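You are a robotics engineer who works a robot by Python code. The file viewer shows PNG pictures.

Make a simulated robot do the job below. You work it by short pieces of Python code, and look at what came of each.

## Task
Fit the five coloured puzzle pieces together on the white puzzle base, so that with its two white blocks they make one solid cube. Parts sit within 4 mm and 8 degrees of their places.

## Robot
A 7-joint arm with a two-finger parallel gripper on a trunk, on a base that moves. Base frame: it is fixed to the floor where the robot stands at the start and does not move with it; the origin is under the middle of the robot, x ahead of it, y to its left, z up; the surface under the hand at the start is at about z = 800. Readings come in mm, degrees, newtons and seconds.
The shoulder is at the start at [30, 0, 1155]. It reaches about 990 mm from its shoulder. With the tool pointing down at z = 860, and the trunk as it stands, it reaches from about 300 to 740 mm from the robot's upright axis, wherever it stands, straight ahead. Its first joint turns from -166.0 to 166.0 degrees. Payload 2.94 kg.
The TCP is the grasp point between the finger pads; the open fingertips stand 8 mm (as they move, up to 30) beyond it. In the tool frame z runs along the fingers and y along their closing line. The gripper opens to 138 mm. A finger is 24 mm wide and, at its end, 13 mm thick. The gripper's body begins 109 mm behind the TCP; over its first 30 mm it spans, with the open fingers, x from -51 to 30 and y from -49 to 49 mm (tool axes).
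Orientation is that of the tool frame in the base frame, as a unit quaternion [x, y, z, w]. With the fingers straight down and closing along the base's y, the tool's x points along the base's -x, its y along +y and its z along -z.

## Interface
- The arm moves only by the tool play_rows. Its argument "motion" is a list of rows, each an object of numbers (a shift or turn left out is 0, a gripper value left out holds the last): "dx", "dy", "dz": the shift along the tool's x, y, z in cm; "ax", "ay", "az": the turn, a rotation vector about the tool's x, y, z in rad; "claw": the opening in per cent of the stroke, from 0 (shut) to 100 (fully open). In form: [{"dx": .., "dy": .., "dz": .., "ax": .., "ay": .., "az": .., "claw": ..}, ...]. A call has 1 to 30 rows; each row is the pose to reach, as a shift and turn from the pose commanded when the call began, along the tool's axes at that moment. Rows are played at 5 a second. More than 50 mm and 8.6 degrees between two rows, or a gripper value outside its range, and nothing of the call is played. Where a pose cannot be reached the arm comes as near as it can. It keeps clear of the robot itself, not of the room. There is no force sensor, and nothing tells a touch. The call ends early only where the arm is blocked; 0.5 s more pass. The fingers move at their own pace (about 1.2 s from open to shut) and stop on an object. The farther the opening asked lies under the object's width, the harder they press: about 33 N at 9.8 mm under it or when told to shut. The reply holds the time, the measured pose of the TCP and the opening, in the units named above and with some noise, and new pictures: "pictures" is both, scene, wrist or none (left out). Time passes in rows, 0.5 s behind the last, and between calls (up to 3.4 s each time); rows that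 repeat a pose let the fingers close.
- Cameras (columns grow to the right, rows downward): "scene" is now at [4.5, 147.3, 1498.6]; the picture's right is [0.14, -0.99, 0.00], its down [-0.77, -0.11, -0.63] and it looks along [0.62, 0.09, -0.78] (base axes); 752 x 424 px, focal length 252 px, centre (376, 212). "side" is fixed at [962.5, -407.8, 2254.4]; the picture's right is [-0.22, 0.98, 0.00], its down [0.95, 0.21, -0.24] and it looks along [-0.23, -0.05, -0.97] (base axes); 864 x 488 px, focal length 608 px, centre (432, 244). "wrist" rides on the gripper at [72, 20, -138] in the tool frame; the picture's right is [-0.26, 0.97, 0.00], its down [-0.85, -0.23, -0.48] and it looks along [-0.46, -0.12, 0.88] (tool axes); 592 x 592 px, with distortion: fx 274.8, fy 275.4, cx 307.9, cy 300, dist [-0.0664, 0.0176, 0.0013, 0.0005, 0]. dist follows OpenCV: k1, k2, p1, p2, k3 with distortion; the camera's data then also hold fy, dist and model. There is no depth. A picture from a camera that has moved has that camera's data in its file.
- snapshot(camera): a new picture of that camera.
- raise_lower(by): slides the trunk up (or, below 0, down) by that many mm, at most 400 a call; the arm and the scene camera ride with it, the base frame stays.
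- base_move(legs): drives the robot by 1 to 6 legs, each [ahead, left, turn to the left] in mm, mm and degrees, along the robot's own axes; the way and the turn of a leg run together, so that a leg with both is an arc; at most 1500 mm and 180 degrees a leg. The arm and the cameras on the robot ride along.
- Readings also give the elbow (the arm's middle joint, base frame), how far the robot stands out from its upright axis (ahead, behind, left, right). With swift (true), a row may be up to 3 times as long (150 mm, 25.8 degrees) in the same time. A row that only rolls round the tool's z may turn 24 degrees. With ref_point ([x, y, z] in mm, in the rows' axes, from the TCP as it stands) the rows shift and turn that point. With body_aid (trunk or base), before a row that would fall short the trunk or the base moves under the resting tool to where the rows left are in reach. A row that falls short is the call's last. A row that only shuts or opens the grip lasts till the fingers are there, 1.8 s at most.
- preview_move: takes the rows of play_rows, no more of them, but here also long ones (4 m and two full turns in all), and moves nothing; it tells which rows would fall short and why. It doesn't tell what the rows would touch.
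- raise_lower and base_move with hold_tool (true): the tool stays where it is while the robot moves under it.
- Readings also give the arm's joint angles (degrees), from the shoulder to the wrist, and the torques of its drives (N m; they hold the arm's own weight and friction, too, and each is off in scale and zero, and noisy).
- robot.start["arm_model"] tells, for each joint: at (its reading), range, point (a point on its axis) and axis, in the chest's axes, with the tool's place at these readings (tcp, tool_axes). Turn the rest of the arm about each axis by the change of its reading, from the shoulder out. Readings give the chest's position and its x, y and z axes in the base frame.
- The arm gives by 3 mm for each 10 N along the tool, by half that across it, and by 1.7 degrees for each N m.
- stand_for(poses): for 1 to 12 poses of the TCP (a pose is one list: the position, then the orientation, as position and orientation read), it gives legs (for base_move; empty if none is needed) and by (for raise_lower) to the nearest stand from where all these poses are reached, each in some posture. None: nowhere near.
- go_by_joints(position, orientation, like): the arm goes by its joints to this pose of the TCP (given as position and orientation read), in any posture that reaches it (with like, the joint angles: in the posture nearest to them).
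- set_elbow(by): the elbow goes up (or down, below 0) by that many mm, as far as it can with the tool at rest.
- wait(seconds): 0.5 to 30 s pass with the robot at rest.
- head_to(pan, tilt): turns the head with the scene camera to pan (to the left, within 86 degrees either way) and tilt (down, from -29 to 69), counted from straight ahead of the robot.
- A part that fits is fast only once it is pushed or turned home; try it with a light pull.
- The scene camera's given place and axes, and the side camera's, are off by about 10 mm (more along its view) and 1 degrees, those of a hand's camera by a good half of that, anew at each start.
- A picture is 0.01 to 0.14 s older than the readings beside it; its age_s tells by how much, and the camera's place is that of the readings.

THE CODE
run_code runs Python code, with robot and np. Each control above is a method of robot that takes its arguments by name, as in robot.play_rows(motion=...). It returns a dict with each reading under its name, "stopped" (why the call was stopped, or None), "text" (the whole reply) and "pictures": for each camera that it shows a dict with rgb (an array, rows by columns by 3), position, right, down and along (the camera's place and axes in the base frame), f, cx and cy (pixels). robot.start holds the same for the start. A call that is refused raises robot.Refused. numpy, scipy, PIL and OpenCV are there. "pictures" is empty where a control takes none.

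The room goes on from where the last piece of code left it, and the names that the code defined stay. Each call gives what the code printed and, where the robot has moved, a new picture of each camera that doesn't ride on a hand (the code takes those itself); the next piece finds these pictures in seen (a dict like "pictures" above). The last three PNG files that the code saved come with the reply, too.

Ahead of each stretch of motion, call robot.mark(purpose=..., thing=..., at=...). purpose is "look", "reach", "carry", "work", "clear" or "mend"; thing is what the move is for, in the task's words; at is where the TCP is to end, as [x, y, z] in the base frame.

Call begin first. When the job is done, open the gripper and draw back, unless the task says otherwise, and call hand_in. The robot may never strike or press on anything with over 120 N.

Request:
begin()

```text
The code runs in /workdir/runs/start0.
t: 0.0
position: [439.3, 24.5, 1074.3]
orientation: [0.0, 1.0, 0.0, 0.0]
width: 138.0
joint angles: [-8.1, 9.8, -5.2, 112.2, 1.1, 58.0, 2.4]
joint torques: [0.34, -9.87, -0.79, -7.23, 0.12, -0.01, -0.04]
elbow: [124.8, 10.4, 1502.7]
trunk travel left (down, up): [-375.0, 79.0]
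robot x, y, heading: [-0.6, -1.5, 0.1]
stands out: [490.0, 283.0, 283.0, 283.0]
chest position: [-0.0, 0.5, 1155.9]
chest axes: [[1.0, 0.0, 0.0], [0.0, 1.0, 0.0], [0.0, 0.0, 1.0]]
head pan, tilt: [8.2, 51.2]
at 0 s; pictures: scene, side
```

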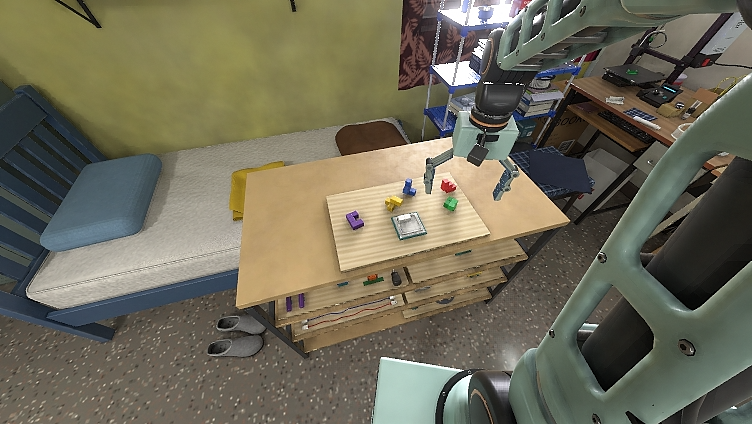

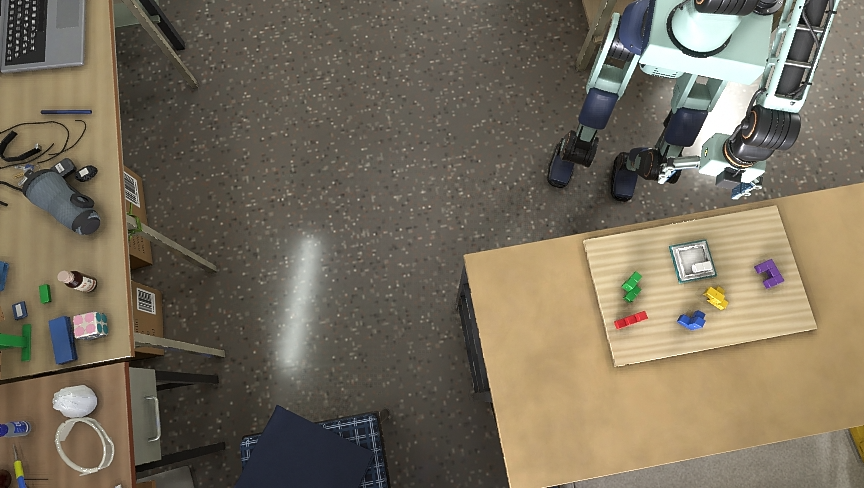

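```python
import numpy as np, cv2, json
from PIL import Image
st=robot.start
print({k:v for k,v in st.items() if k not in('pictures',)})
P={}
for c in ['scene','side','wrist']:
    r=robot.snapshot(camera=c)
    P[c]=r['pictures'][c]
    print(c,{k:v for k,v in P[c].items() if k!='rgb'})
def crop(p,box,s,name):
    im=Image.fromarray(p['rgb'] if isinstance(p,dict) else p).crop(box)
    im=im.resize((int(im.width*s),int(im.height*s)),Image.BICUBIC); im.save(name)
crop(P['scene'],(320,160,500,280),6,'a.png')
crop(P['side'],(580,195,830,375),5,'b.png')
crop(P['wrist'],(0,0,592,592),2,'c.png')
```

```text
{'stopped': None, 'text': 't: 0.0\nposition: [439.3, 24.5, 1074.3]\norientation: [0.0, 1.0, 0.0, 0.0]\nwidth: 138.0\njoint angles: [-8.1, 9.8, -5.2, 112.2, 1.1, 58.0, 2.4]\njoint torques: [0.34, -9.87, -0.79, -7.23, 0.12, -0.01, -0.04]\nelbow: [124.8, 10.4, 1502.7]\ntrunk travel left (down, up): [-375.0, 79.0]\nrobot x, y, heading: [-0.6, -1.5, 0.1]\nstands out: [490.0, 283.0, 283.0, 283.0]\nchest position: [-0.0, 0.5, 1155.9]\nchest axes: [[1.0, 0.0, 0.0], [0.0, 1.0, 0.0], [0.0, 0.0, 1.0]]\nhead pan, tilt: [8.2, 51.2]', 't': 0.0, 'position': [439.3, 24.5, 1074.3], 'orientation': [0.0, 1.0, 0.0, 0.0], 'width': 138.0, 'joint angles': [-8.1, 9.8, -5.2, 112.2, 1.1, 58.0, 2.4], 'joint torques': [0.34, -9.87, -0.79, -7.23, 0.12, -0.01, -0.04], 'elbow': [124.8, 10.4, 1502.7], 'trunk travel left (down, up)': [-375.0, 79.0], 'robot x, y, heading': [-0.6, -1.5, 0.1], 'stands out': [490.0, 283.0, 283.0, 283.0], 'chest position': [-0.0, 0.5, 1155.9], 'chest axes': [[1.0, 0.0, 0.0], [0.0, 1.0, 0.0], [0.0, 0.0, 1.0]], 'head pan, tilt': [8.2, 51.2], 'arm_model': {'at': [-8.05, 9.84, -5.16, 112.19, 1.05, 58.01, 2.41], 'range': [[-164.0, 164.0], [-84.0, 118.0], [-147.0, 147.0], [2.0, 147.0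], [-164.0, 164.0], [-115.0, 115.0], [-172.0, 172.0]], 'point': [[30.0, 0.0, -140.0], [30.0, 0.0, 0.0], [48.3, 2.6, 106.4], [124.6, 10.3, 348.9], [237.6, 15.7, 318.6], [439.3, 24.2, 192.5], [439.3, 24.2, 122.5]], 'axis': [[0.0, 0.0, -1.0], [-0.1401, 0.9901, 0.0], [0.1692, 0.0239, 0.9853], [-0.0517, 0.9985, -0.0154], [0.8474, 0.0357, -0.5297], [-0.042, 0.9991, 0.0002], [0.0, 0.0002, -1.0]], 'slides': [False, False, False, False, False, False, False], 'tcp': [439.3, 24.2, -79.5], 'tool_axes': [[-1.0, 0.0, 0.0], [0.0, 1.0, 0.0002], [0.0, 0.0002, -1.0]]}}
scene {'position': array([   4.5,  147.3, 1498.6]), 'right': array([ 0.143 , -0.9897,  0.    ]), 'down': array([-0.771 , -0.1114, -0.6271]), 'along': array([ 0.6206,  0.0897, -0.779 ]), 'f': 251.9, 'cx': 376.0, 'cy': 212.0, 'age_s': 0.1}
side {'position': array([ 962.5, -407.8, 2254.4]), 'right': array([-0.221 ,  0.9753,  0.    ]), 'down': array([ 0.9479,  0.2148, -0.2353]), 'along': array([-0.2295, -0.052 , -0.9719]), 'f': 608.0, 'cx': 432.0, 'cy': 244.0, 'age_s': 0.114}
wrist {'position': array([ 367.4,   44.9, 1214.5]), 'right': array([2.614e-01, 9.653e-01, 6.000e-04]), 'down': array([ 0.8484, -0.2301,  0.4766]), 'along': array([ 0.4601, -0.1241, -0.8791]), 'f': 274.8, 'cx': 307.9, 'cy': 300.0, 'fy': 275.4, 'dist': array([-0.0664,  0.0176,  0.0013,  0.0005,  0.    ]), 'model': 'radial', 'age_s': 0.127}
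at 0 s; pictures: a.png, b.png, c.png
```

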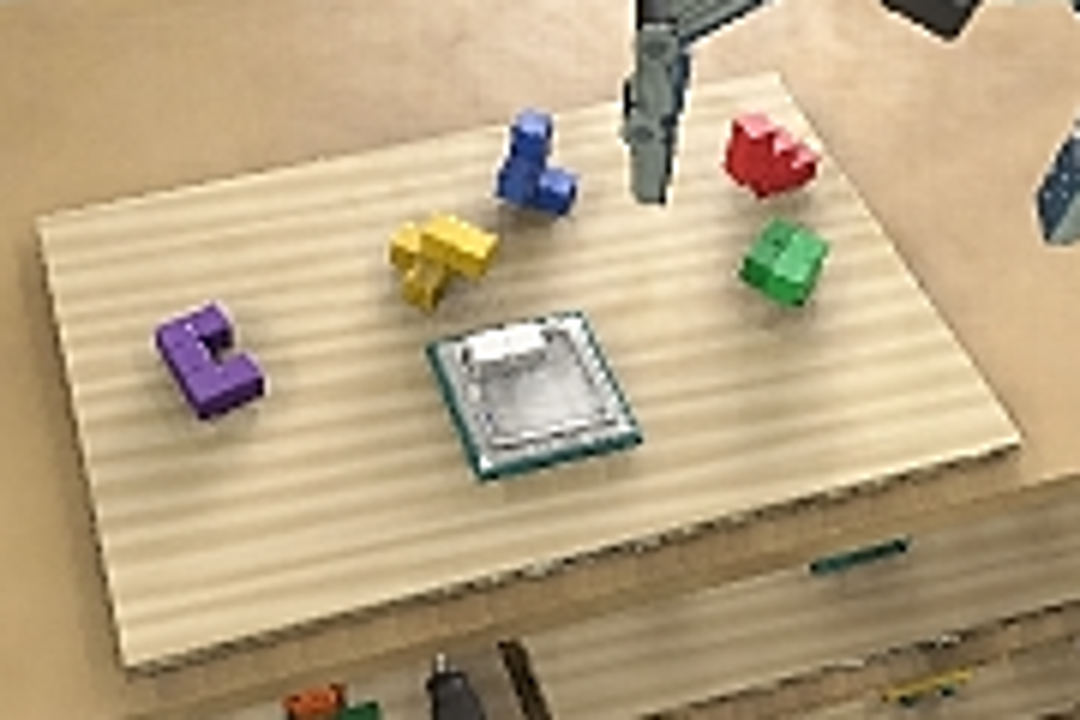

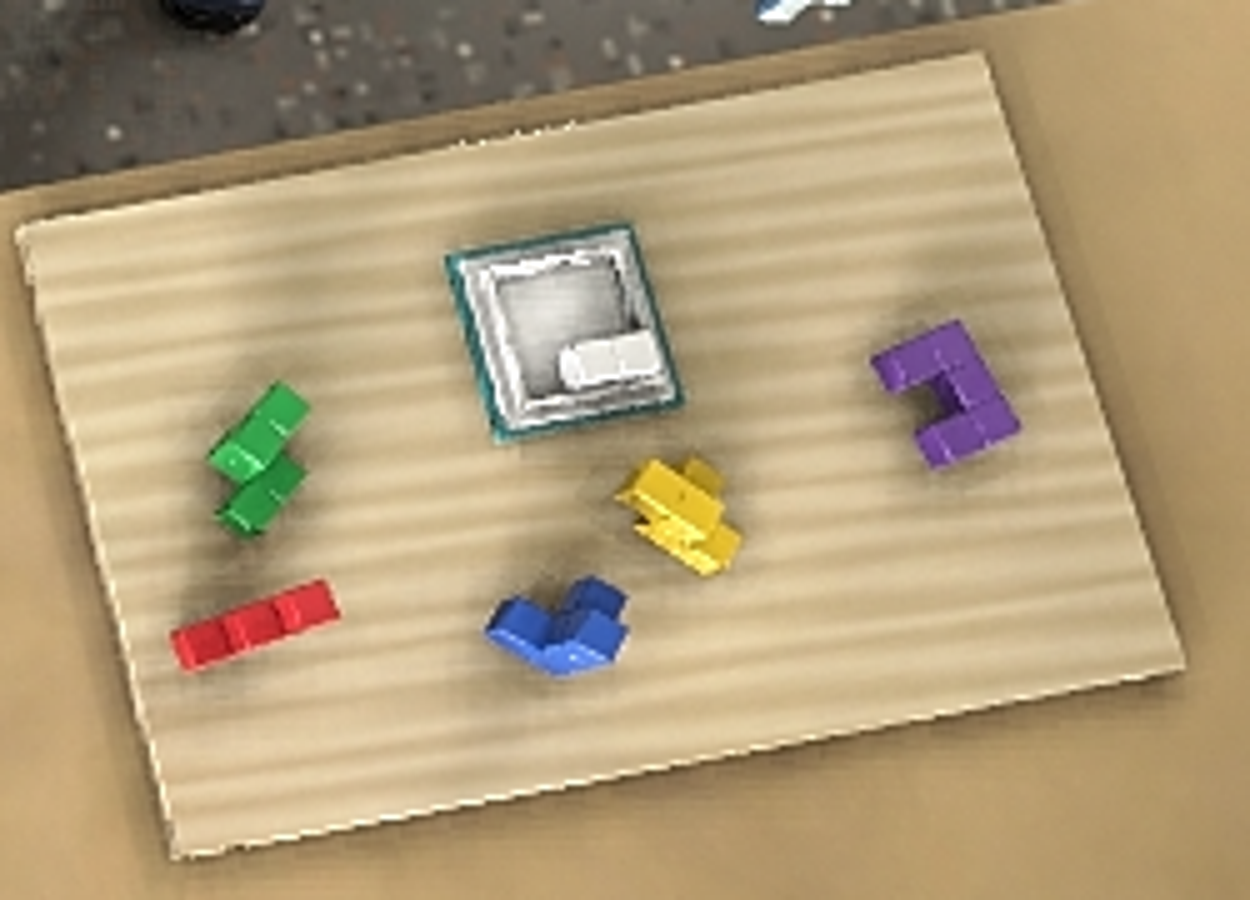

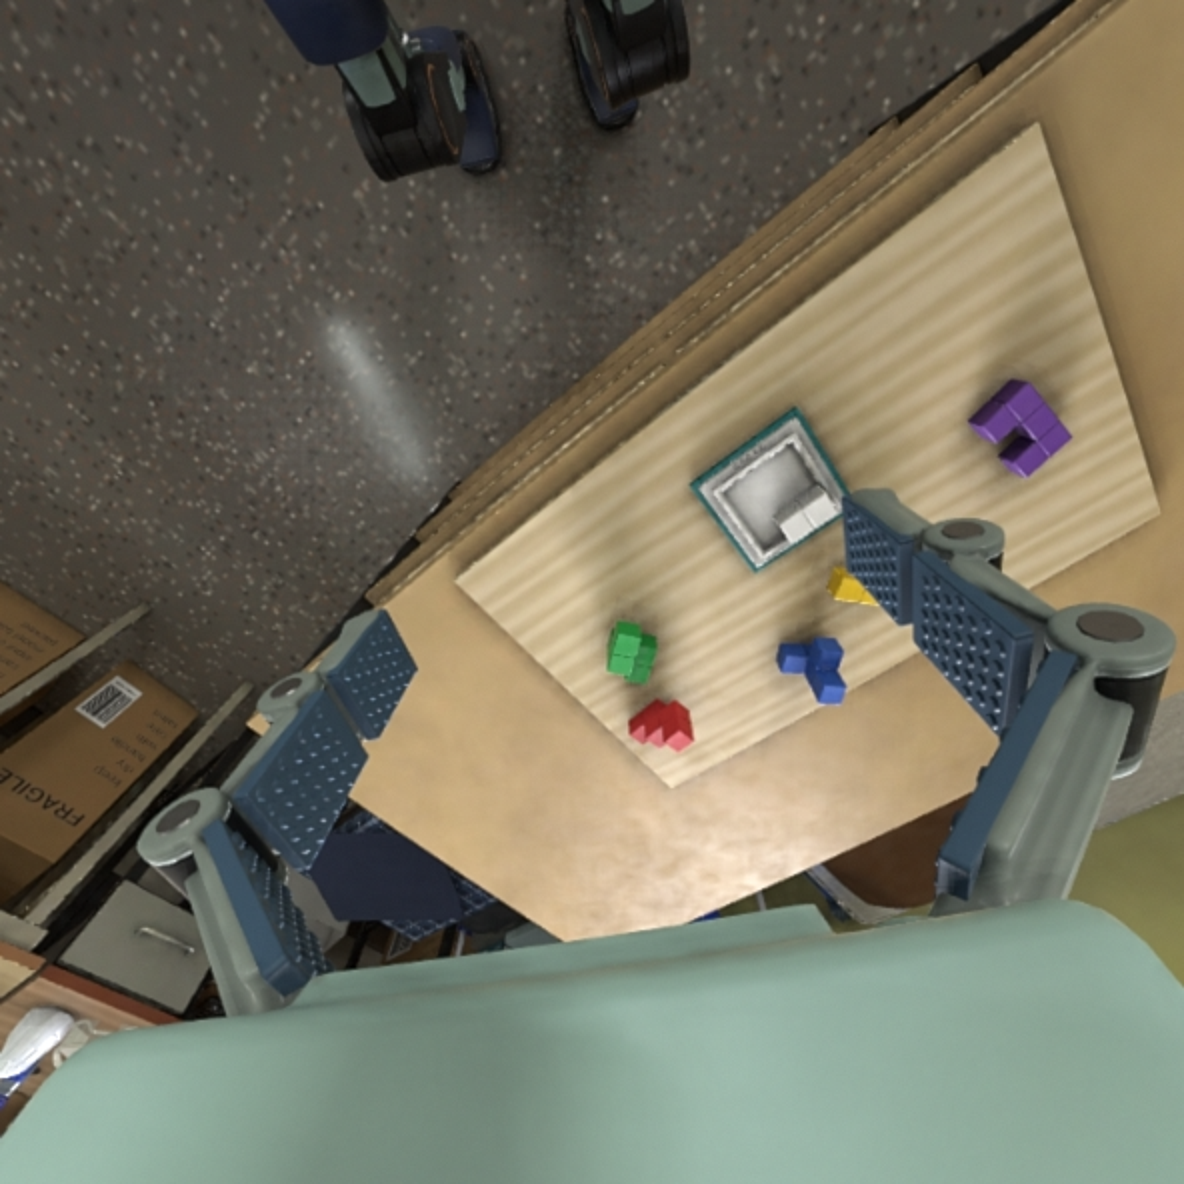

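```python
def avg(c,n=8):
    L=[robot.snapshot(camera=c)['pictures'][c] for i in range(n)]
    p=dict(L[0]); p['rgb']=np.mean([l['rgb'].astype(float) for l in L],0).round().astype(np.uint8)
    for k in ['position','right','down','along']: p[k]=np.mean([l[k] for l in L],0)
    print(c,np.std([l['rgb'].astype(float) for l in L],0).mean(), np.std([l['position'] for l in L],0))
    return p
A0={c:avg(c) for c in ['scene','side','wrist']}
def tiles(items,name,size=400,cols=3):
    rows=(len(items)+cols-1)//cols
    im=Image.new('RGB',(cols*size,rows*size))
    for i,(p,(u,v),h) in enumerate(items):
        a=p['rgb'] if isinstance(p,dict) else p
        t=Image.fromarray(a).crop((u-h,v-h,u+h,v+h)).resize((size,size),Image.LANCZOS)
        im.paste(t,((i%cols)*size,(i//cols)*size))
    im.save(name)
s=A0['scene'];d=A0['side'];w=A0['wrist']
tiles([(s,(355,220),16),(s,(394,204),16),(s,(409,188),16),(s,(448,186),16),(s,(451,204),16),(s,(409,226),22)],'a.png')
tiles([(d,(769,274),22),(d,(716,298),22),(d,(691,320),22),(d,(631,320),22),(d,(632,287),22),(d,(693,262),30)],'b.png')
tiles([(w,(510,214),30),(w,(430,292),30),(w,(406,335),26),(w,(331,362),26),(w,(316,326),26),(w,(386,245),48)],'c.png')
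```

```text
scene 0.696226025124725 [0.00000000e+00 2.84217094e-14 2.27373675e-13]
side 0.6902231826751901 [0.00000000e+00 5.68434189e-14 0.00000000e+00]
wrist 4.594094893925055 [5.68434189e-14 7.10542736e-15 0.00000000e+00]
at 0 s; pictures: a.png, b.png, c.png
```

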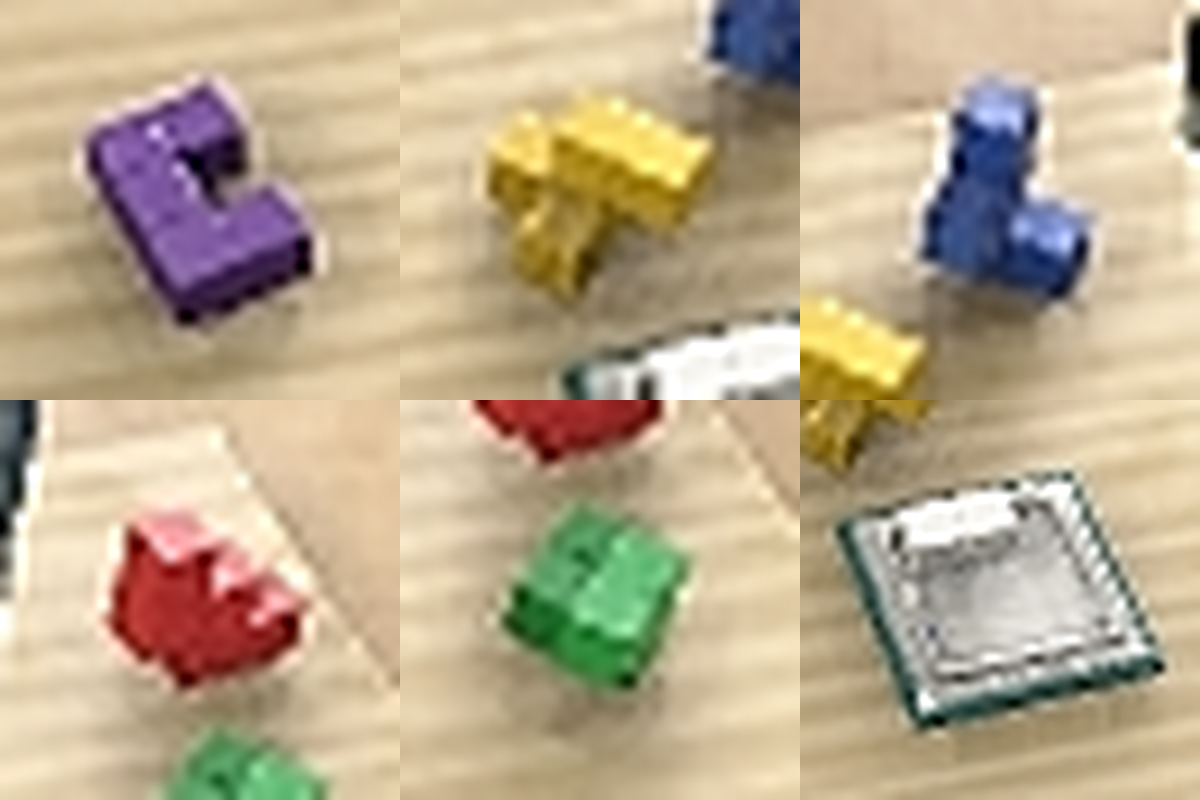

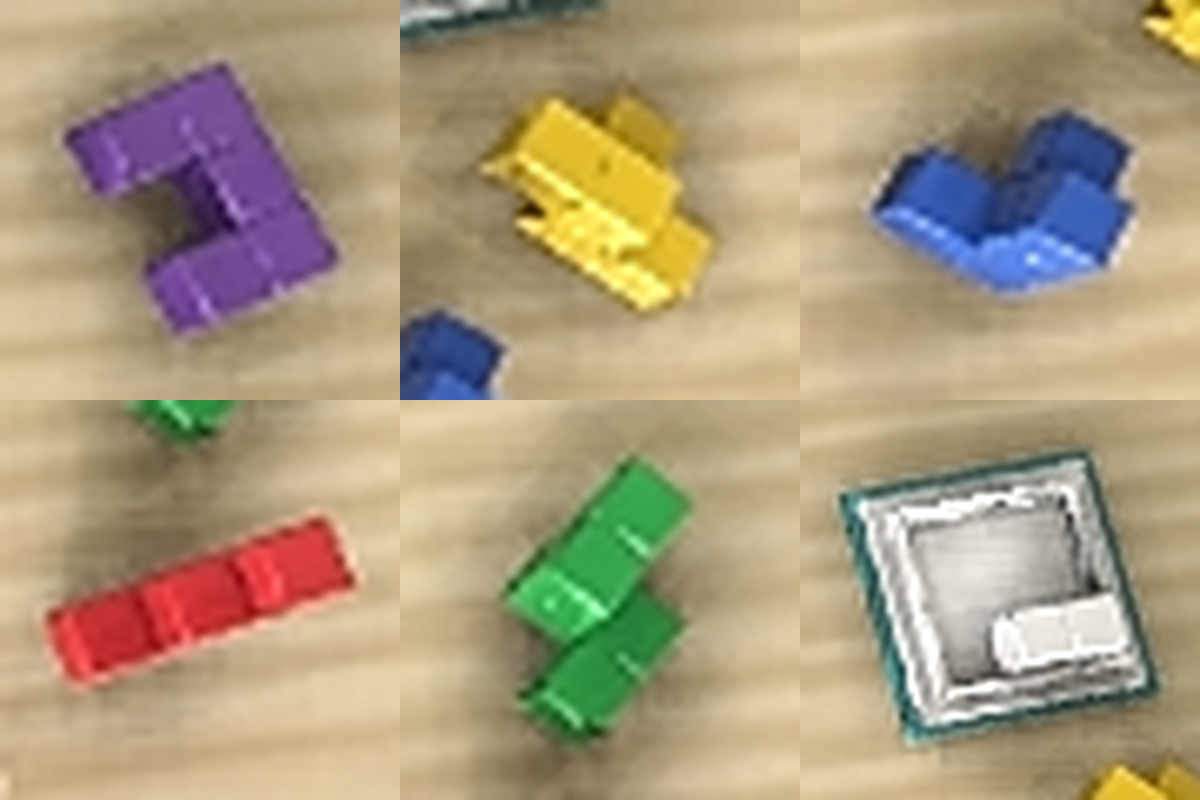

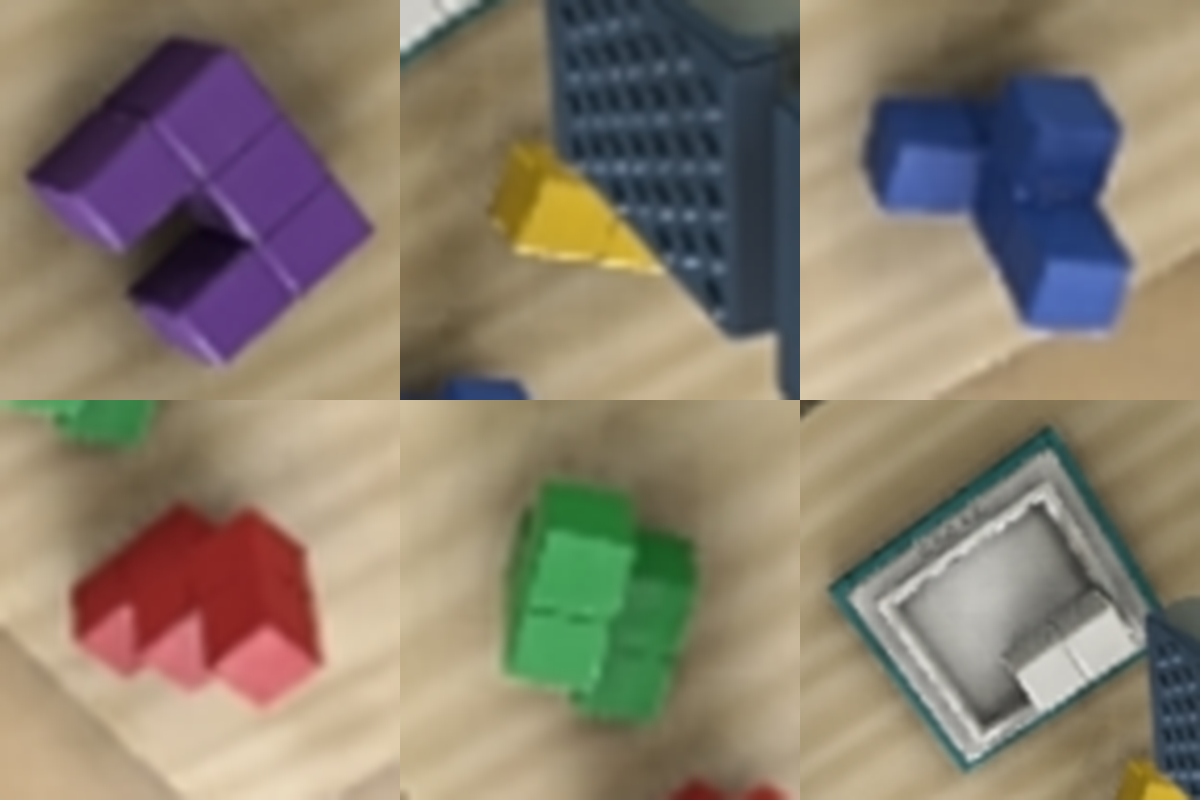

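```python
from scipy.spatial.transform import Rotation as Rot
from scipy.optimize import least_squares, minimize
def camR(p):
    M=np.array([p['right'],p['down'],p['along']],float)
    U,_,Vt=np.linalg.svd(M); return U@Vt
def proj(p,X):
    X=np.atleast_2d(X); c=(X-p['position'])@camR(p).T
    x=c[:,0]/c[:,2]; y=c[:,1]/c[:,2]
    if p.get('dist') is not None:
        k1,k2,p1,p2,k3=p['dist']; r2=x*x+y*y; rad=1+k1*r2+k2*r2*r2+k3*r2**3
        x,y=x*rad+2*p1*x*y+p2*(r2+2*x*x), y*rad+p1*(r2+2*y*y)+2*p2*x*y
    return np.c_[x*p['f']+p['cx'], y*p.get('fy',p['f'])+p['cy']]
def rays(p,uv):
    uv=np.atleast_2d(np.array(uv,float))
    x=(uv[:,0]-p['cx'])/p['f']; y=(uv[:,1]-p['cy'])/p.get('fy',p['f'])
    if p.get('dist') is not None:
        k1,k2,p1,p2,k3=p['dist']; x0,y0=x.copy(),y.copy()
        for i in range(15):
            r2=x*x+y*y; rad=1+k1*r2+k2*r2*r2+k3*r2**3
            x,y=(x0-2*p1*x*y-p2*(r2+2*x*x))/rad,(y0-p1*(r2+2*y*y)-2*p2*x*y)/rad
    D=np.c_[x,y,np.ones_like(x)]@camR(p); return D/np.linalg.norm(D,axis=1)[:,None]
def onz(p,uv,z):
    D=rays(p,uv); return p['position']+D*((z-p['position'][2])/D[:,2])[:,None]
def tri(obs):
    A=np.zeros((3,3));b=np.zeros(3)
    for p,uv in obs:
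        D=rays(p,uv)[0]; M=np.eye(3)-np.outer(D,D); A+=M; b+=M@p['position']
    X=np.linalg.solve(A,b); return X,[np.round(proj(p,X)[0]-uv,1) for p,uv in obs]
np.set_printoptions(precision=2,suppress=True,linewidth=160)
corr=[[(583.4,241),(490,233),(228.5,289.5)],[(777,205.4),(340.8,270.8),(519,61.5)],[(817,328),(326.3,196.3),(580,256.5)],[(615,366.6),(449.7,172),(335.5,393.5)],
 [(580+445/5,195+256/5),(320+642/6,160+436/6),(691/2,485/2)],[(580+633/5,195+224/5),(320+480/6,160+476/6),(795/2,408/2)],[(580+497/5,195+443/5),(320+581/6,160+311/6),(756/2,572/2)]]
for c in corr:
    print(tri(list(zip([d,s,w],c))))
    print('   ',[onz(p,u,800)[0] for p,u in zip([d,s,w],c)])
print(onz(w,[(480+221*.15,184+48*.15),(480+373*.15,184+230*.15),(480+220*.15,184+362*.15)],820))
import os; print(os.cpu_count())
try:
    import numba; print('numba')
except Exception as e: print(e)
```

```text
(array([ 525.17, -138.43,  811.31]), [array([-4.7, -4. ]), array([-5.9, -2.4]), array([-3.1,  0.7])])
    [array([ 529.22, -123.45,  800.  ]), array([ 526.44, -161.56,  800.  ]), array([ 529.72, -137.89,  800.  ])]
(array([330.53, 316.47, 801.91]), [array([-6.4, -2.1]), array([-4.8, -3.6]), array([-2.5, -1.4])])
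    [array([331.68, 333.5 , 800.  ]), array([322.08, 299.79, 800.  ]), array([332.51, 320.83, 800.  ])]
(array([617.36, 437.1 , 803.47]), [array([-6.3, -1.7]), array([-3.2, -2.6]), array([-1.5, -1.3])])
    [array([617.19, 454.1 , 800.  ]), array([609.2 , 422.91, 800.  ]), array([622.66, 443.47, 800.  ])]
(array([807.7 , -19.19, 810.38]), [array([-5.9, -4.1]), array([-4.6, -1.8]), array([-2. ,  1.1])])
    [array([812.87,  -1.38, 800.  ]), array([811.54, -40.04, 800.  ]), array([816.87, -15.96, 800.  ])]
(array([495.45,  64.68, 816.57]), [array([-5.3, -3.4]), array([-4.8, -2.9]), array([-2.4, -0.2])])
    [array([495.71,  84.  , 800.  ]), array([497.74,  46.49, 800.  ]), array([502.06,  68.96, 800.  ])]
(array([459.59, 149.67, 814.62]), [array([-6.6, -3.2]), array([-4.6, -3.3]), array([-0.8, -1.1])])
    [array([459.08, 172.28, 800.  ]), array([458.6 , 133.53, 800.  ]), array([464.75, 154.44, 800.  ])]
(array([581.16, 101.37, 813.73]), [array([-5.7, -3.4]), array([-4.5, -2.7]), array([-2.1,  0. ])])
    [array([582.89, 120.83, 800.  ]), array([582.63,  83.88, 800.  ]), array([589.36, 106.82, 800.  ])]
[[482.27 309.92 820.  ]
 [530.08 346.35 820.  ]
 [552.54 314.45 820.  ]]
2
No module named 'numba'
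at 0 s; pictures: none, as the robot has not moved
```

```python
def adj(p,x):
    q=dict(p); R=camR(p)@Rot.from_rotvec(x[:3]).as_matrix().T
    q['right'],q['down'],q['along']=R; q['position']=p['position']+x[3:6]; return q
C=np.array(corr)-0.5   # pixel centres
def res(x):
    cams=[adj(d,x[0:6]),adj(s,x[6:12]),adj(w,x[12:18])]
    X=x[20:].reshape(-1,2); z=np.r_[[x[18]]*4,[x[19]]*3]
    X=np.c_[X,z]
    r=[(proj(cams[i],X)-C[:,i]).ravel()/0.5 for i in range(3)]
    sg=np.r_[[.017]*3,[10]*3,[.017]*3,[10]*3,[.009]*3,[5]*3]
    r.append(x[:18]/sg); r.append([(x[18]-800)/5])
    return np.concatenate(r)
x0=np.r_[np.zeros(18),800,808,np.array([onz(w,c[2],800)[0][:2] for c in corr]).ravel()]
o=least_squares(res,x0,x_scale='jac'); x=o.x
print(np.degrees(x[[0,1,2,6,7,8,12,13,14]]),x[[3,4,5,9,10,11,15,16,17]],x[18:20]);print(x[20:].reshape(-1,2));print(o.fun[:42])
d1,s1,w1=adj(d,x[0:6]),adj(s,x[6:12]),adj(w,x[12:18]); Z0=x[18]
import itertools
ROTS=[np.round(m).astype(int) for m in Rot.create_group('O').as_matrix()]
def norm(c):
    c=np.array(c); c=c-c.min(0); return tuple(sorted(map(tuple,c.tolist())))
def canon(c): return min(norm(np.array(c)@R.T) for R in ROTS)
DIRS=[(1,0,0),(-1,0,0),(0,1,0),(0,-1,0),(0,0,1),(0,0,-1)]
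S={((0,0,0),)}
for n in range(4):
    S={canon(list(c)+[t]) for c in S for a in c for dd in DIRS for t in [tuple(np.add(a,dd).tolist())] if t not in c}
SH=[np.array(c) for c in sorted(S) if np.max(c)<3]
print(len(S),len(SH))
from scipy.spatial import ConvexHull
CUBE=np.array(list(itertools.product([-.5,.5],repeat=3)))
def stable(c):
    V=np.unique((c[:,None]+CUBE[None]).reshape(-1,3),axis=0)-c.mean(0)
    H=ConvexHull(V); out=[]
    for e in np.unique(np.round(H.equations,6),axis=0):
        n=e[:3]/np.linalg.norm(e[:3]); h=(V@n).max()
        R=Rot.align_vectors([[0,0,-1]],[n])[0].as_matrix()
        F=(V[V@n>h-1e-4]@R.T)[:,:2]
        m=-ConvexHull(F).equations[:,2].max()
        if m>-0.03: out.append((R,h,n,m))
    return out
def soft(p,col):
    a=p['rgb'].astype(np.float32); hsv=cv2.cvtColor(p['rgb'],cv2.COLOR_RGB2HSV).astype(int)
    H,Sa,V=hsv[...,0],hsv[...,1],hsv[...,2]
    if col=='purple': m=(H>125)&(H<165)&(Sa>50)
    if col=='blue': m=(H>105)&(H<125)&(Sa>85)
    if col=='green': m=(H>45)&(H<85)&(Sa>70)
    if col=='red': m=((H>168)|(H<8))&(Sa>70)
    if col=='yellow': m=(H>17)&(H<33)&(Sa>150)
    return m
cen={'purple':[(769,274),(355,220),(510,214)],'yellow':[(716,298),(394,204),(430,292)],'blue':[(691,320),(409,188),(406,335)],'red':[(631,320),(448,186),(331,362)],'green':[(632,287),(451,204),(316,326)]}
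UP=4
def patch(p,col,uv,h):
    u,v=uv; a=cv2.resize(p['rgb'][v-h:v+h,u-h:u+h],None,fx=UP,fy=UP,interpolation=cv2.INTER_CUBIC)
    m=soft({'rgb':a},col).astype(np.uint8)
    m=cv2.morphologyEx(m,cv2.MORPH_CLOSE,np.ones((7,7),np.uint8))
    return dict(p=p,o=np.array([u-h,v-h]),a=a,m=m,w=np.ones(m.shape,bool))
PT={c:[patch(p,c,uv,h) for p,uv,h in zip([d1,s1,w1],cen[c],[22,16,30])] for c in cen}
ww=np.ones((240,240),np.uint8); cv2.fillPoly(ww,[(np.array([(140,0),(160,155),(265,268),(330,340),(400,400),(400,0)])*.6).astype(np.int32)],0); PT['yellow'][2]['w']=ww>0
im=np.vstack([np.hstack([cv2.resize(np.where(cv2.morphologyEx(PT[c][i]['m'],cv2.MORPH_GRADIENT,np.ones((2,2),np.uint8))[...,None]>0,255,PT[c][i]['a']).astype(np.uint8),(240,240)) for c in cen]) for i in range(3)])
Image.fromarray(im).save('a.png')
```

```text
[-0.32  0.    0.19  0.7  -0.01  0.1  -0.37  0.12  0.22] [-0.12 -6.    3.52  8.01  5.8  -7.82 -1.97  0.05 -0.13] [801.21 807.09]
[[ 526.63 -140.03]
 [ 328.27  315.37]
 [ 614.18  436.63]
 [ 810.43  -17.57]
 [ 495.59   65.6 ]
 [ 458.78  150.3 ]
 [ 581.02  102.74]]
[ 0.19 -0.16  0.25 -0.34  0.34  0.38 -0.26 -0.09  0.46  0.61 -1.87 -0.06  0.81 -0.39  0.38  0.43 -0.28 -0.19  1.    0.1  -1.02 -0.29 -0.1   0.42  0.14 -0.06
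 -0.25 -0.5   0.21  0.3  -0.17  0.08  0.05 -0.34 -0.32 -0.02 -0.42 -0.08  1.1  -0.26 -0.58  0.26]
29 25
at 0 s; pictures: a.png
```

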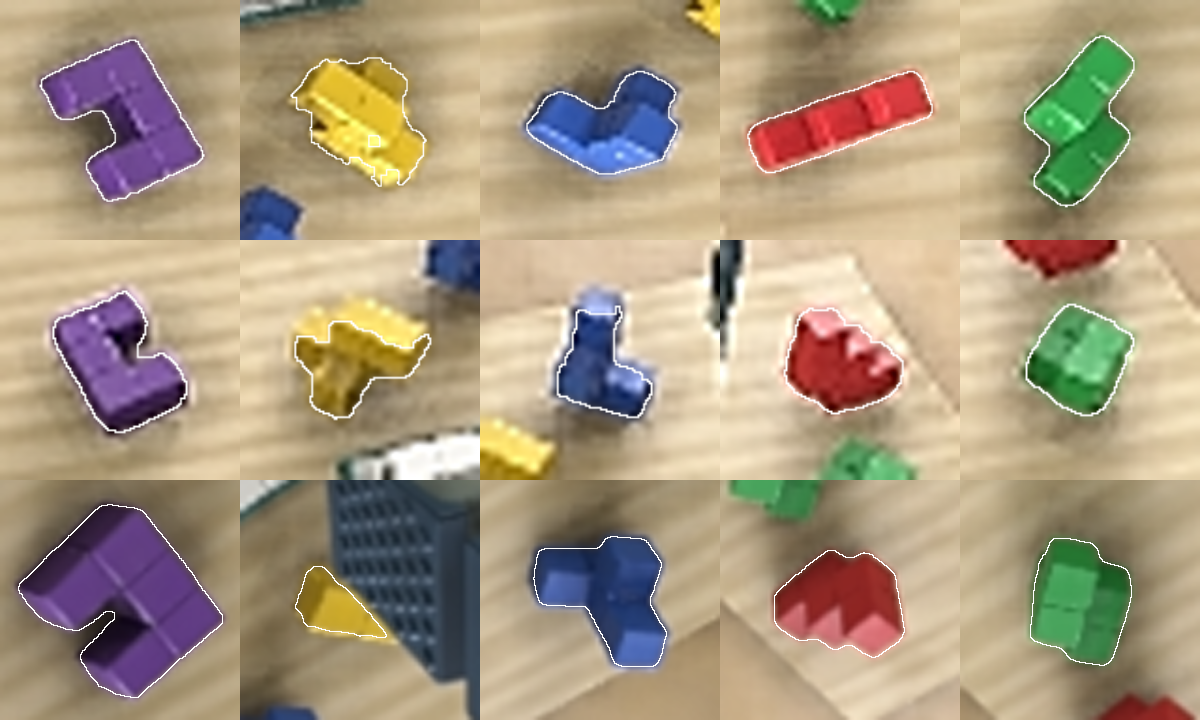

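```python
def soft(p,col):
    a=p['rgb'].astype(np.float32); hsv=cv2.cvtColor(p['rgb'],cv2.COLOR_RGB2HSV).astype(int)
    H,Sa,V=hsv[...,0],hsv[...,1],hsv[...,2]
    if col=='purple': m=(H>125)&(H<165)&(Sa>60)
    if col=='blue': m=(H>105)&(H<128)&(Sa>50)
    if col=='green': m=(H>45)&(H<85)&(Sa>70)
    if col=='red': m=((H>168)|(H<8))&(Sa>70)
    if col=='yellow': m=(H>17)&(H<35)&((Sa>160)|((V>225)&(Sa>95)))
    return m
def largest(m):
    n,l,stt,_=cv2.connectedComponentsWithStats(m.astype(np.uint8)); return (l==1+np.argmax(stt[1:,4])).astype(np.uint8)
PT={c:[patch(p,c,uv,h) for p,uv,h in zip([d1,s1,w1],cen[c],[22,16,30])] for c in cen}
PT['yellow'][2]['w']=ww>0
for c in PT:
    for t in PT[c]: t['m']=largest(t['m'])
CELL=20.
def faces(c):
    cs=set(map(tuple,c.tolist())); F=[];N=[]
    for a in c:
        for dd in DIRS:
            if tuple((a+dd).tolist()) in cs: continue
            n=np.array(dd,float); u=np.roll(n,1); v=np.cross(n,u)
            F.append([a+.5*n+.5*(i*u+j*v) for i,j in[(-1,-1),(1,-1),(1,1),(-1,1)]]); N.append(n)
    return np.array(F)-c.mean(0),np.array(N)
def sil(t,F,N,R,T):
    W=(F*CELL)@R.T+T; vis=((t['p']['position']-W[:,0])*(N@R.T)).sum(1)>0
    uv=(proj(t['p'],W[vis].reshape(-1,3))-t['o']+.5)*UP-.5
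    m=np.zeros(t['m'].shape,np.uint8)
    for q in np.round(uv.reshape(-1,4,2)*16).astype(np.int32): cv2.fillConvexPoly(m,q,1,cv2.LINE_8,4)
    return m
def Rz(a): return Rot.from_euler('z',a,degrees=True).as_matrix()
def cost(col,F,N,R,T):
    e=0
    for t in PT[col]:
        m=sil(t,F,N,R,T); e+=np.count_nonzero((m!=t['m'])&t['w'])/max(t['m'].sum(),2500)
    return e
import time
t0=time.time()
FIT={}
STB=[stable(c) for c in SH]; print(sum(map(len,STB)))
def search(col):
    cs=[np.array(np.nonzero(t['m'])[::-1]).mean(1)/UP+t['o']-.4 for t in PT[col]]
    k=2 if col=='yellow' else 3
    X=tri([(t['p'],u) for t,u in list(zip(PT[col],cs))[:k]])[0]
    L=[]
    for i,c in enumerate(SH):
        F,N=faces(c)
        for j,(R,h,n,m) in enumerate(STB[i]):
            T=np.r_[X[:2],Z0+h*CELL]
            e,a=min((cost(col,F,N,Rz(a)@R,T),a) for a in range(0,360,15)); L.append((e,i,j,a))
    L.sort(); O=[]
    for e,i,j,a in L[:14]:
        F,N=faces(SH[i]); R,h,n,m=STB[i][j]
        f=lambda x:cost(col,F,N,Rz(x[0])@R,np.r_[x[1:3],Z0+h*CELL+x[3]])+(x[3]/30)**2
        x0=np.r_[a,X[:2],0]
        o=minimize(f,x0,method='Nelder-Mead',options=dict(initial_simplex=np.vstack([x0,x0+np.diag([6,3,3,2])]),xatol=.1,fatol=.001))
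        O.append((o.fun,i,j,o.x))
    O.sort(key=lambda t:t[0]); FIT[col]=O
    print(col,X,time.time()-t0)
    for e,i,j,x in O[:5]: print('  ',round(e,3),i,j,x,SH[i].tolist(),STB[i][j][2],round(STB[i][j][3],2))
for col in cen: search(col)
```

```text
206
purple [510.15 309.4  811.73] 5.507744789123535
   0.413 1 0 [215.87 510.31 309.34  -0.26] [[0, 0, 0], [0, 0, 1], [0, 0, 2], [0, 1, 0], [0, 1, 2]] [-1. -0. -0.] 0.9
   0.413 1 5 [215.87 510.31 309.34  -0.26] [[0, 0, 0], [0, 0, 1], [0, 0, 2], [0, 1, 0], [0, 1, 2]] [ 1. -0. -0.] 0.9
   0.806 11 0 [225.52 509.23 309.89  -0.69] [[0, 0, 0], [0, 0, 1], [0, 0, 2], [0, 1, 2], [1, 0, 0]] [-1. -0. -0.] 0.7
   0.806 11 1 [315.52 509.23 309.89  -0.69] [[0, 0, 0], [0, 0, 1], [0, 0, 2], [0, 1, 2], [1, 0, 0]] [ 0. -1.  0.] 0.7
   0.817 4 0 [190.85 510.45 307.7   -0.29] [[0, 0, 0], [0, 0, 1], [0, 0, 2], [0, 1, 0], [1, 0, 1]] [-1. -0. -0.] 0.7
yellow [599.12 187.2  820.46] 10.968065023422241
   0.581 21 0 [ 67.62 599.12 188.91  -0.16] [[0, 0, 0], [0, 0, 1], [0, 1, 1], [1, 0, 1], [1, 0, 2]] [-1. -0. -0.] 0.5
   0.801 21 10 [ 68.66 598.58 188.71  -0.35] [[0, 0, 0], [0, 0, 1], [0, 1, 1], [1, 0, 1], [1, 0, 2]] [ 1. -0.  0.] 0.3
   0.868 13 3 [ 68.51 594.77 187.45  -1.15] [[0, 0, 0], [0, 0, 1], [0, 1, 0], [0, 1, 1], [1, 0, 0]] [-0. -0.  1.] 0.3
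   0.868 19 2 [155.87 601.23 189.18  -0.49] [[0, 0, 0], [0, 0, 1], [0, 1, 1], [0, 1, 2], [1, 0, 1]] [ 0.   -0.71  0.71] 0.28
   0.879 9 7 [190.32 597.73 185.75  -1.33] [[0, 0, 0], [0, 0, 1], [0, 0, 2], [0, 1, 1], [1, 0, 1]] [ 0.58  0.58 -0.58] 0.24
blue [669.27 136.69 829.59] 16.185067176818848
   0.434 4 2 [165.68 669.74 137.68   1.19] [[0, 0, 0], [0, 0, 1], [0, 0, 2], [0, 1, 0], [1, 0, 1]] [ 0.  0. -1.] 0.3
   0.588 5 2 [174.79 669.05 137.53  -0.41] [[0, 0, 0], [0, 0, 1], [0, 0, 2], [0, 1, 0], [1, 0, 2]] [ 0.  0. -1.] 0.3
   0.588 5 3 [ 84.79 669.05 137.53  -0.41] [[0, 0, 0], [0, 0, 1], [0, 0, 2], [0, 1, 0], [1, 0, 2]] [-0. -0.  1.] 0.3
   0.8 8 2 [268.76 672.93 137.64   2.72] [[0, 0, 0], [0, 0, 1], [0, 0, 2], [0, 1, 1], [1, 0, 0]] [-0. -0. -1.] 0.3
   0.807 3 2 [160.91 670.29 139.13   2.2 ] [[0, 0, 0], [0, 0, 1], [0, 0, 2], [0, 1, 0], [1, 0, 0]] [-0. -0. -1.] 0.7
red [700.02  -4.05 828.57] 21.493120670318604
   0.276 18 1 [212.74 698.88  -4.19   2.42] [[0, 0, 0], [0, 0, 1], [0, 1, 1], [0, 1, 2], [0, 2, 2]] [ 0. -1.  0.] 0.3
   0.276 18 3 [212.74 698.88  -4.19   2.42] [[0, 0, 0], [0, 0, 1], [0, 1, 1], [0, 1, 2], [0, 2, 2]] [-0.  0.  1.] 0.3
   0.54 0 4 [211.91 698.89  -4.38   2.14] [[0, 0, 0], [0, 0, 1], [0, 0, 2], [0, 1, 0], [0, 1, 1]] [0.   0.71 0.71] 0.28
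   0.589 2 1 [ 33.06 696.97  -1.09   3.32] [[0, 0, 0], [0, 0, 1], [0, 0, 2], [0, 1, 0], [0, 2, 0]] [ 0. -1.  0.] 0.5
   0.589 2 2 [213.06 696.97  -1.09   3.32] [[0, 0, 0], [0, 0, 1], [0, 0, 2], [0, 1, 0], [0, 2, 0]] [-0. -0. -1.] 0.5
green [620.06 -12.39 822.89] 26.73989200592041
   0.257 23 3 [241.9  619.43 -12.9    2.13] [[0, 0, 0], [0, 0, 1], [1, 0, 1], [1, 1, 1], [1, 1, 2]] [ 0. -1.  0.] 0.5
   0.257 23 8 [331.9  619.43 -12.9    2.13] [[0, 0, 0], [0, 0, 1], [1, 0, 1], [1, 1, 1], [1, 1, 2]] [ 1. -0.  0.] 0.5
   0.434 22 2 [242.24 624.07 -11.65  -1.58] [[0, 0, 0], [0, 0, 1], [0, 1, 1], [1, 1, 1], [1, 1, 2]] [-0. -1.  0.] 0.1
   0.434 22 8 [332.24 624.07 -11.65  -1.58] [[0, 0, 0], [0, 0, 1], [0, 1, 1], [1, 1, 1], [1, 1, 2]] [ 1. -0. -0.] 0.1
   0.592 13 3 [331.29 619.39 -12.8   -0.57] [[0, 0, 0], [0, 0, 1], [0, 1, 0], [0, 1, 1], [1, 0, 0]] [-0. -0.  1.] 0.3
at 0 s; pictures: none, as the robot has not moved
```

```python
def pose_of(col,k=0):
    e,i,j,x=FIT[col][k]; R,h,n,m=STB[i][j]; R=Rz(x[0])@R
    # express as upright cells + yaw
    best=min(ROTS,key=lambda Q: Rot.from_matrix(R@Q.T).magnitude())
    cells=SH[i]@best.T; cells=cells-cells.min(0); Ry=R@best.T
    return dict(cells=cells,R=Ry,T=np.r_[x[1:3],Z0+h*CELL],yaw=np.degrees(np.arctan2(Ry[1,0],Ry[0,0])))
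PC={c:pose_of(c) for c in cen}
for c in PC: print(c,PC[c]['cells'].tolist(),PC[c]['yaw'],PC[c]['T'])
def draw(p,objs,uv,h,size=400):
    u,v=uv; sc=size/(2*h)
    a=np.array(Image.fromarray(p['rgb']).crop((u-h,v-h,u+h,v+h)).resize((size,size),Image.BICUBIC))
    L=np.zeros((size,size),np.uint8); Q=[]
    for ob in objs:
        F,N=faces(ob['cells']); W=(F*CELL)@ob['R'].T+ob['T']; vis=((p['position']-W[:,0])*(N@ob['R'].T)).sum(1)>0
        Q+=list(W[vis])
    Q.sort(key=lambda q:-np.linalg.norm(q.mean(0)-p['position']))
    for q in Q:
        z=np.round(((proj(p,q)-[u-h,v-h]+.5)*sc-.5)*16).astype(np.int32)
        cv2.fillConvexPoly(L,z,0,cv2.LINE_8,4); cv2.polylines(L,[z],True,255,1,cv2.LINE_AA,4)
    al=L[...,None]/255*.8
    return (a*(1-al)+255*al).astype(np.uint8)
im=np.vstack([np.hstack([draw(p,[PC[c]],cen[c][i],h,300) for c in cen]) for i,(p,h) in enumerate(zip([d1,s1,w1],[22,16,30]))])
Image.fromarray(im).save('a.png')
# base frame: u = away from robot (yaw ~23), v = left
def solve(white):
    pl={}
    for c in PC:
        seen_={}
        for Q in ROTS:
            cc=PC[c]['cells']@Q.T; cc=cc-cc.min(0)
            for t in itertools.product(*[range(3-m) for m in cc.max(0)]):
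                k=frozenset(map(tuple,(cc+t).tolist()))
                if k&white: continue
                seen_.setdefault(k,[]).append(Q)
        pl[c]=seen_
    sols=[]
    allc=[(i,j,k) for k in range(3) for i in range(3) for j in range(3)]
    def rec(used,ch):
        if len(ch)==5: sols.append(dict(ch)); return
        f=next(a for a in allc if a not in used)
        for c in PC:
            if c in ch: continue
            for k in pl[c]:
                if f in k and not k&used: ch[c]=k; rec(used|k,ch); del ch[c]
    rec(frozenset(white),{}); return sols,pl
white=frozenset([(2,2,0),(2,1,0)])
sols,pl=solve(white); print(len(sols))
def show(so):
    g={a:c[0].upper() for c in so for a in so[c]}
    for i in (2,1,0): print('    '.join(' '.join(g.get((i,j,k),'w') for j in (2,1,0)) for k in range(3)))
for so in sols:
    show(so); print({c:[(Q.T@[0,0,1]).tolist() for Q in pl[c][so[c]]] for c in so})
```

```text
purple [[0, 1, 0], [1, 1, 0], [2, 1, 0], [0, 0, 0], [2, 0, 0]] 35.86525169699135 [510.31 309.34 811.21]
yellow [[1, 2, 0], [1, 1, 0], [0, 1, 0], [1, 1, 1], [1, 0, 1]] -22.38384331491809 [599.12 188.91 819.21]
blue [[1, 1, 0], [1, 1, 1], [1, 1, 2], [1, 0, 0], [0, 1, 1]] -14.323203771287485 [669.74 137.68 827.21]
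red [[0, 0, 0], [0, 1, 0], [0, 1, 1], [0, 2, 1], [0, 2, 2]] 32.73616545651871 [698.88  -4.19 827.21]
green [[2, 1, 0], [1, 1, 0], [1, 0, 0], [1, 0, 1], [0, 0, 1]] -28.104093502192455 [619.43 -12.9  819.21]
1
w w B    R B B    R G B
R Y B    R G G    P G P
R Y Y    Y Y G    P P P
{'yellow': [[0, 0, 1]], 'red': [[0, -1, 0], [0, 0, 1]], 'blue': [[0, 0, 1]], 'green': [[0, 0, 1], [0, 1, 0]], 'purple': [[0, 0, 1], [0, 0, -1]]}
at 0 s; pictures: a.png
```

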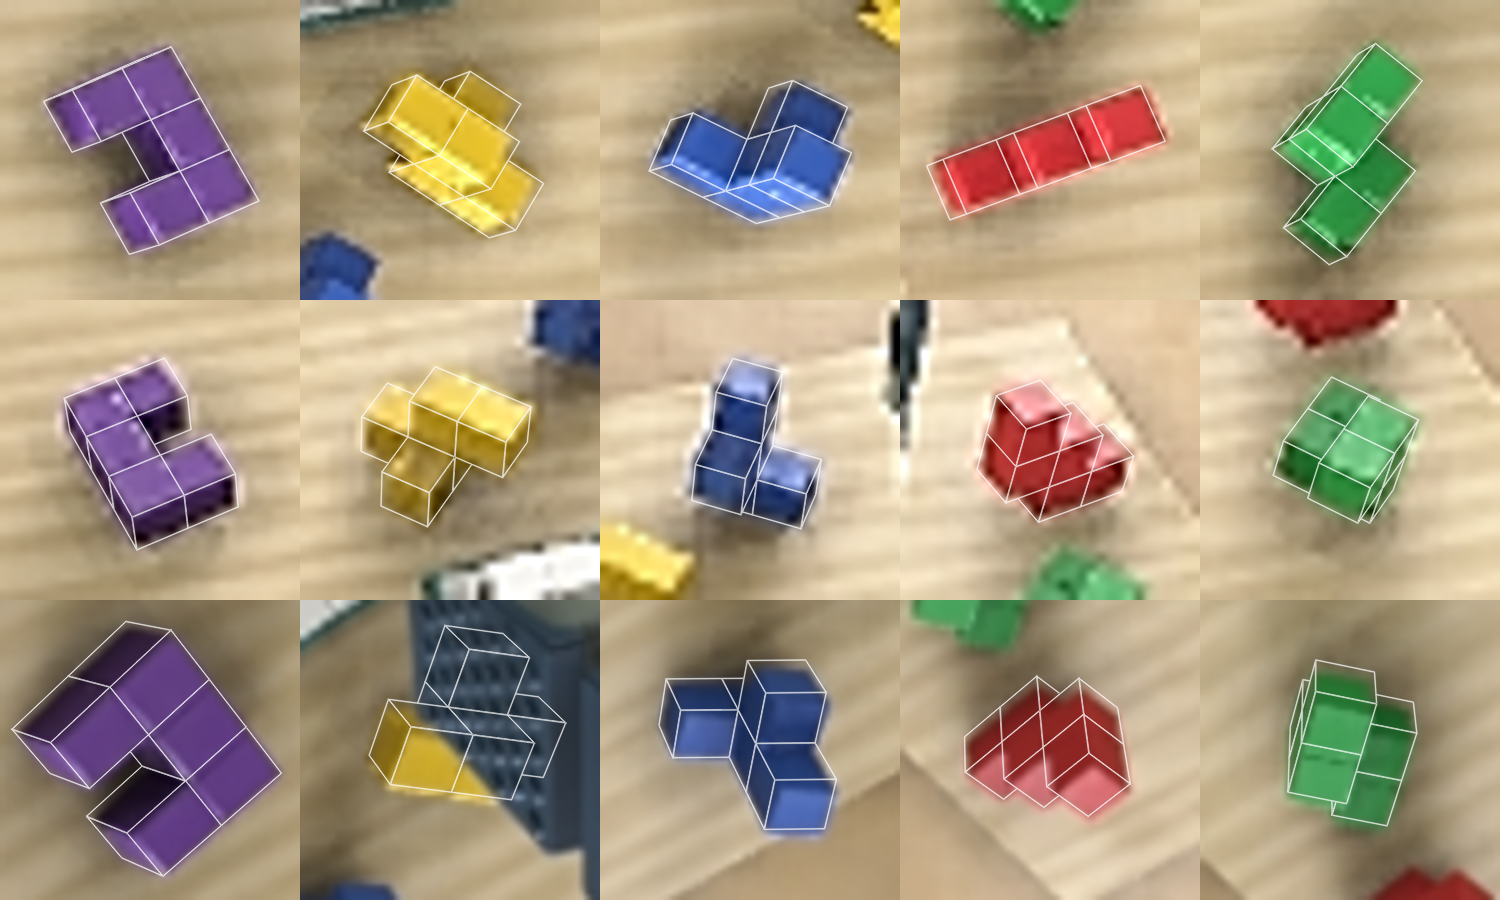

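```python
R_DOWN=np.diag([-1.,1,-1])
def Rt(psi): return Rz(psi)@R_DOWN
CMD=dict(p=np.array([439.3,24.3,1075.0]),psi=0.,claw=100.)
def mkrows(path,cmd=None):
    cmd=cmd or CMD; R0=Rt(cmd['psi']); rows=[]
    for p,psi,cl in path:
        dl=R0.T@(np.array(p)-cmd['p'])/10
        rv=Rot.from_matrix(R0.T@Rt(psi)).as_rotvec()
        rows.append(dict(dx=float(dl[0]),dy=float(dl[1]),dz=float(dl[2]),ax=0.,ay=0.,az=float(rv[2]),claw=float(cl)))
    return rows
def pv(poses):
    r=robot.preview_move(motion=mkrows([(p,psi,40) for p,psi in poses])); print(r['text'])
pv([((570,10,1030),60),((695,1,950),122.7),((695,1,855),122.7),((695,1,950),122.7),((520,135,950),23.5),((520,135,860),23.5)])
pv([((570,10,1030),70),((619,-13,950),151.9),((619,-13,855),151.9),((619,-13,950),151.9),((520,135,950),80),((520,135,880),23.5)])
print(np.array([(robot.snapshot(camera='wrist').get('position') or [0,0,0]) for i in range(3)]))
tiles([(w,(185,335),50),(w,(440,275),50)],'a.png',size=700,cols=2)
print(R_DOWN.T@(w['position']-[439.3,24.5,1074.3]), camR(w)@R_DOWN)
```

```text
every row is in reach
every row is in reach
[[0 0 0]
 [0 0 0]
 [0 0 0]]
[  71.9   20.4 -140.2] [[-0.26  0.97 -0.  ]
 [-0.85 -0.23 -0.48]
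 [-0.46 -0.12  0.88]]
at 0 s; pictures: scene, side, a.png
```

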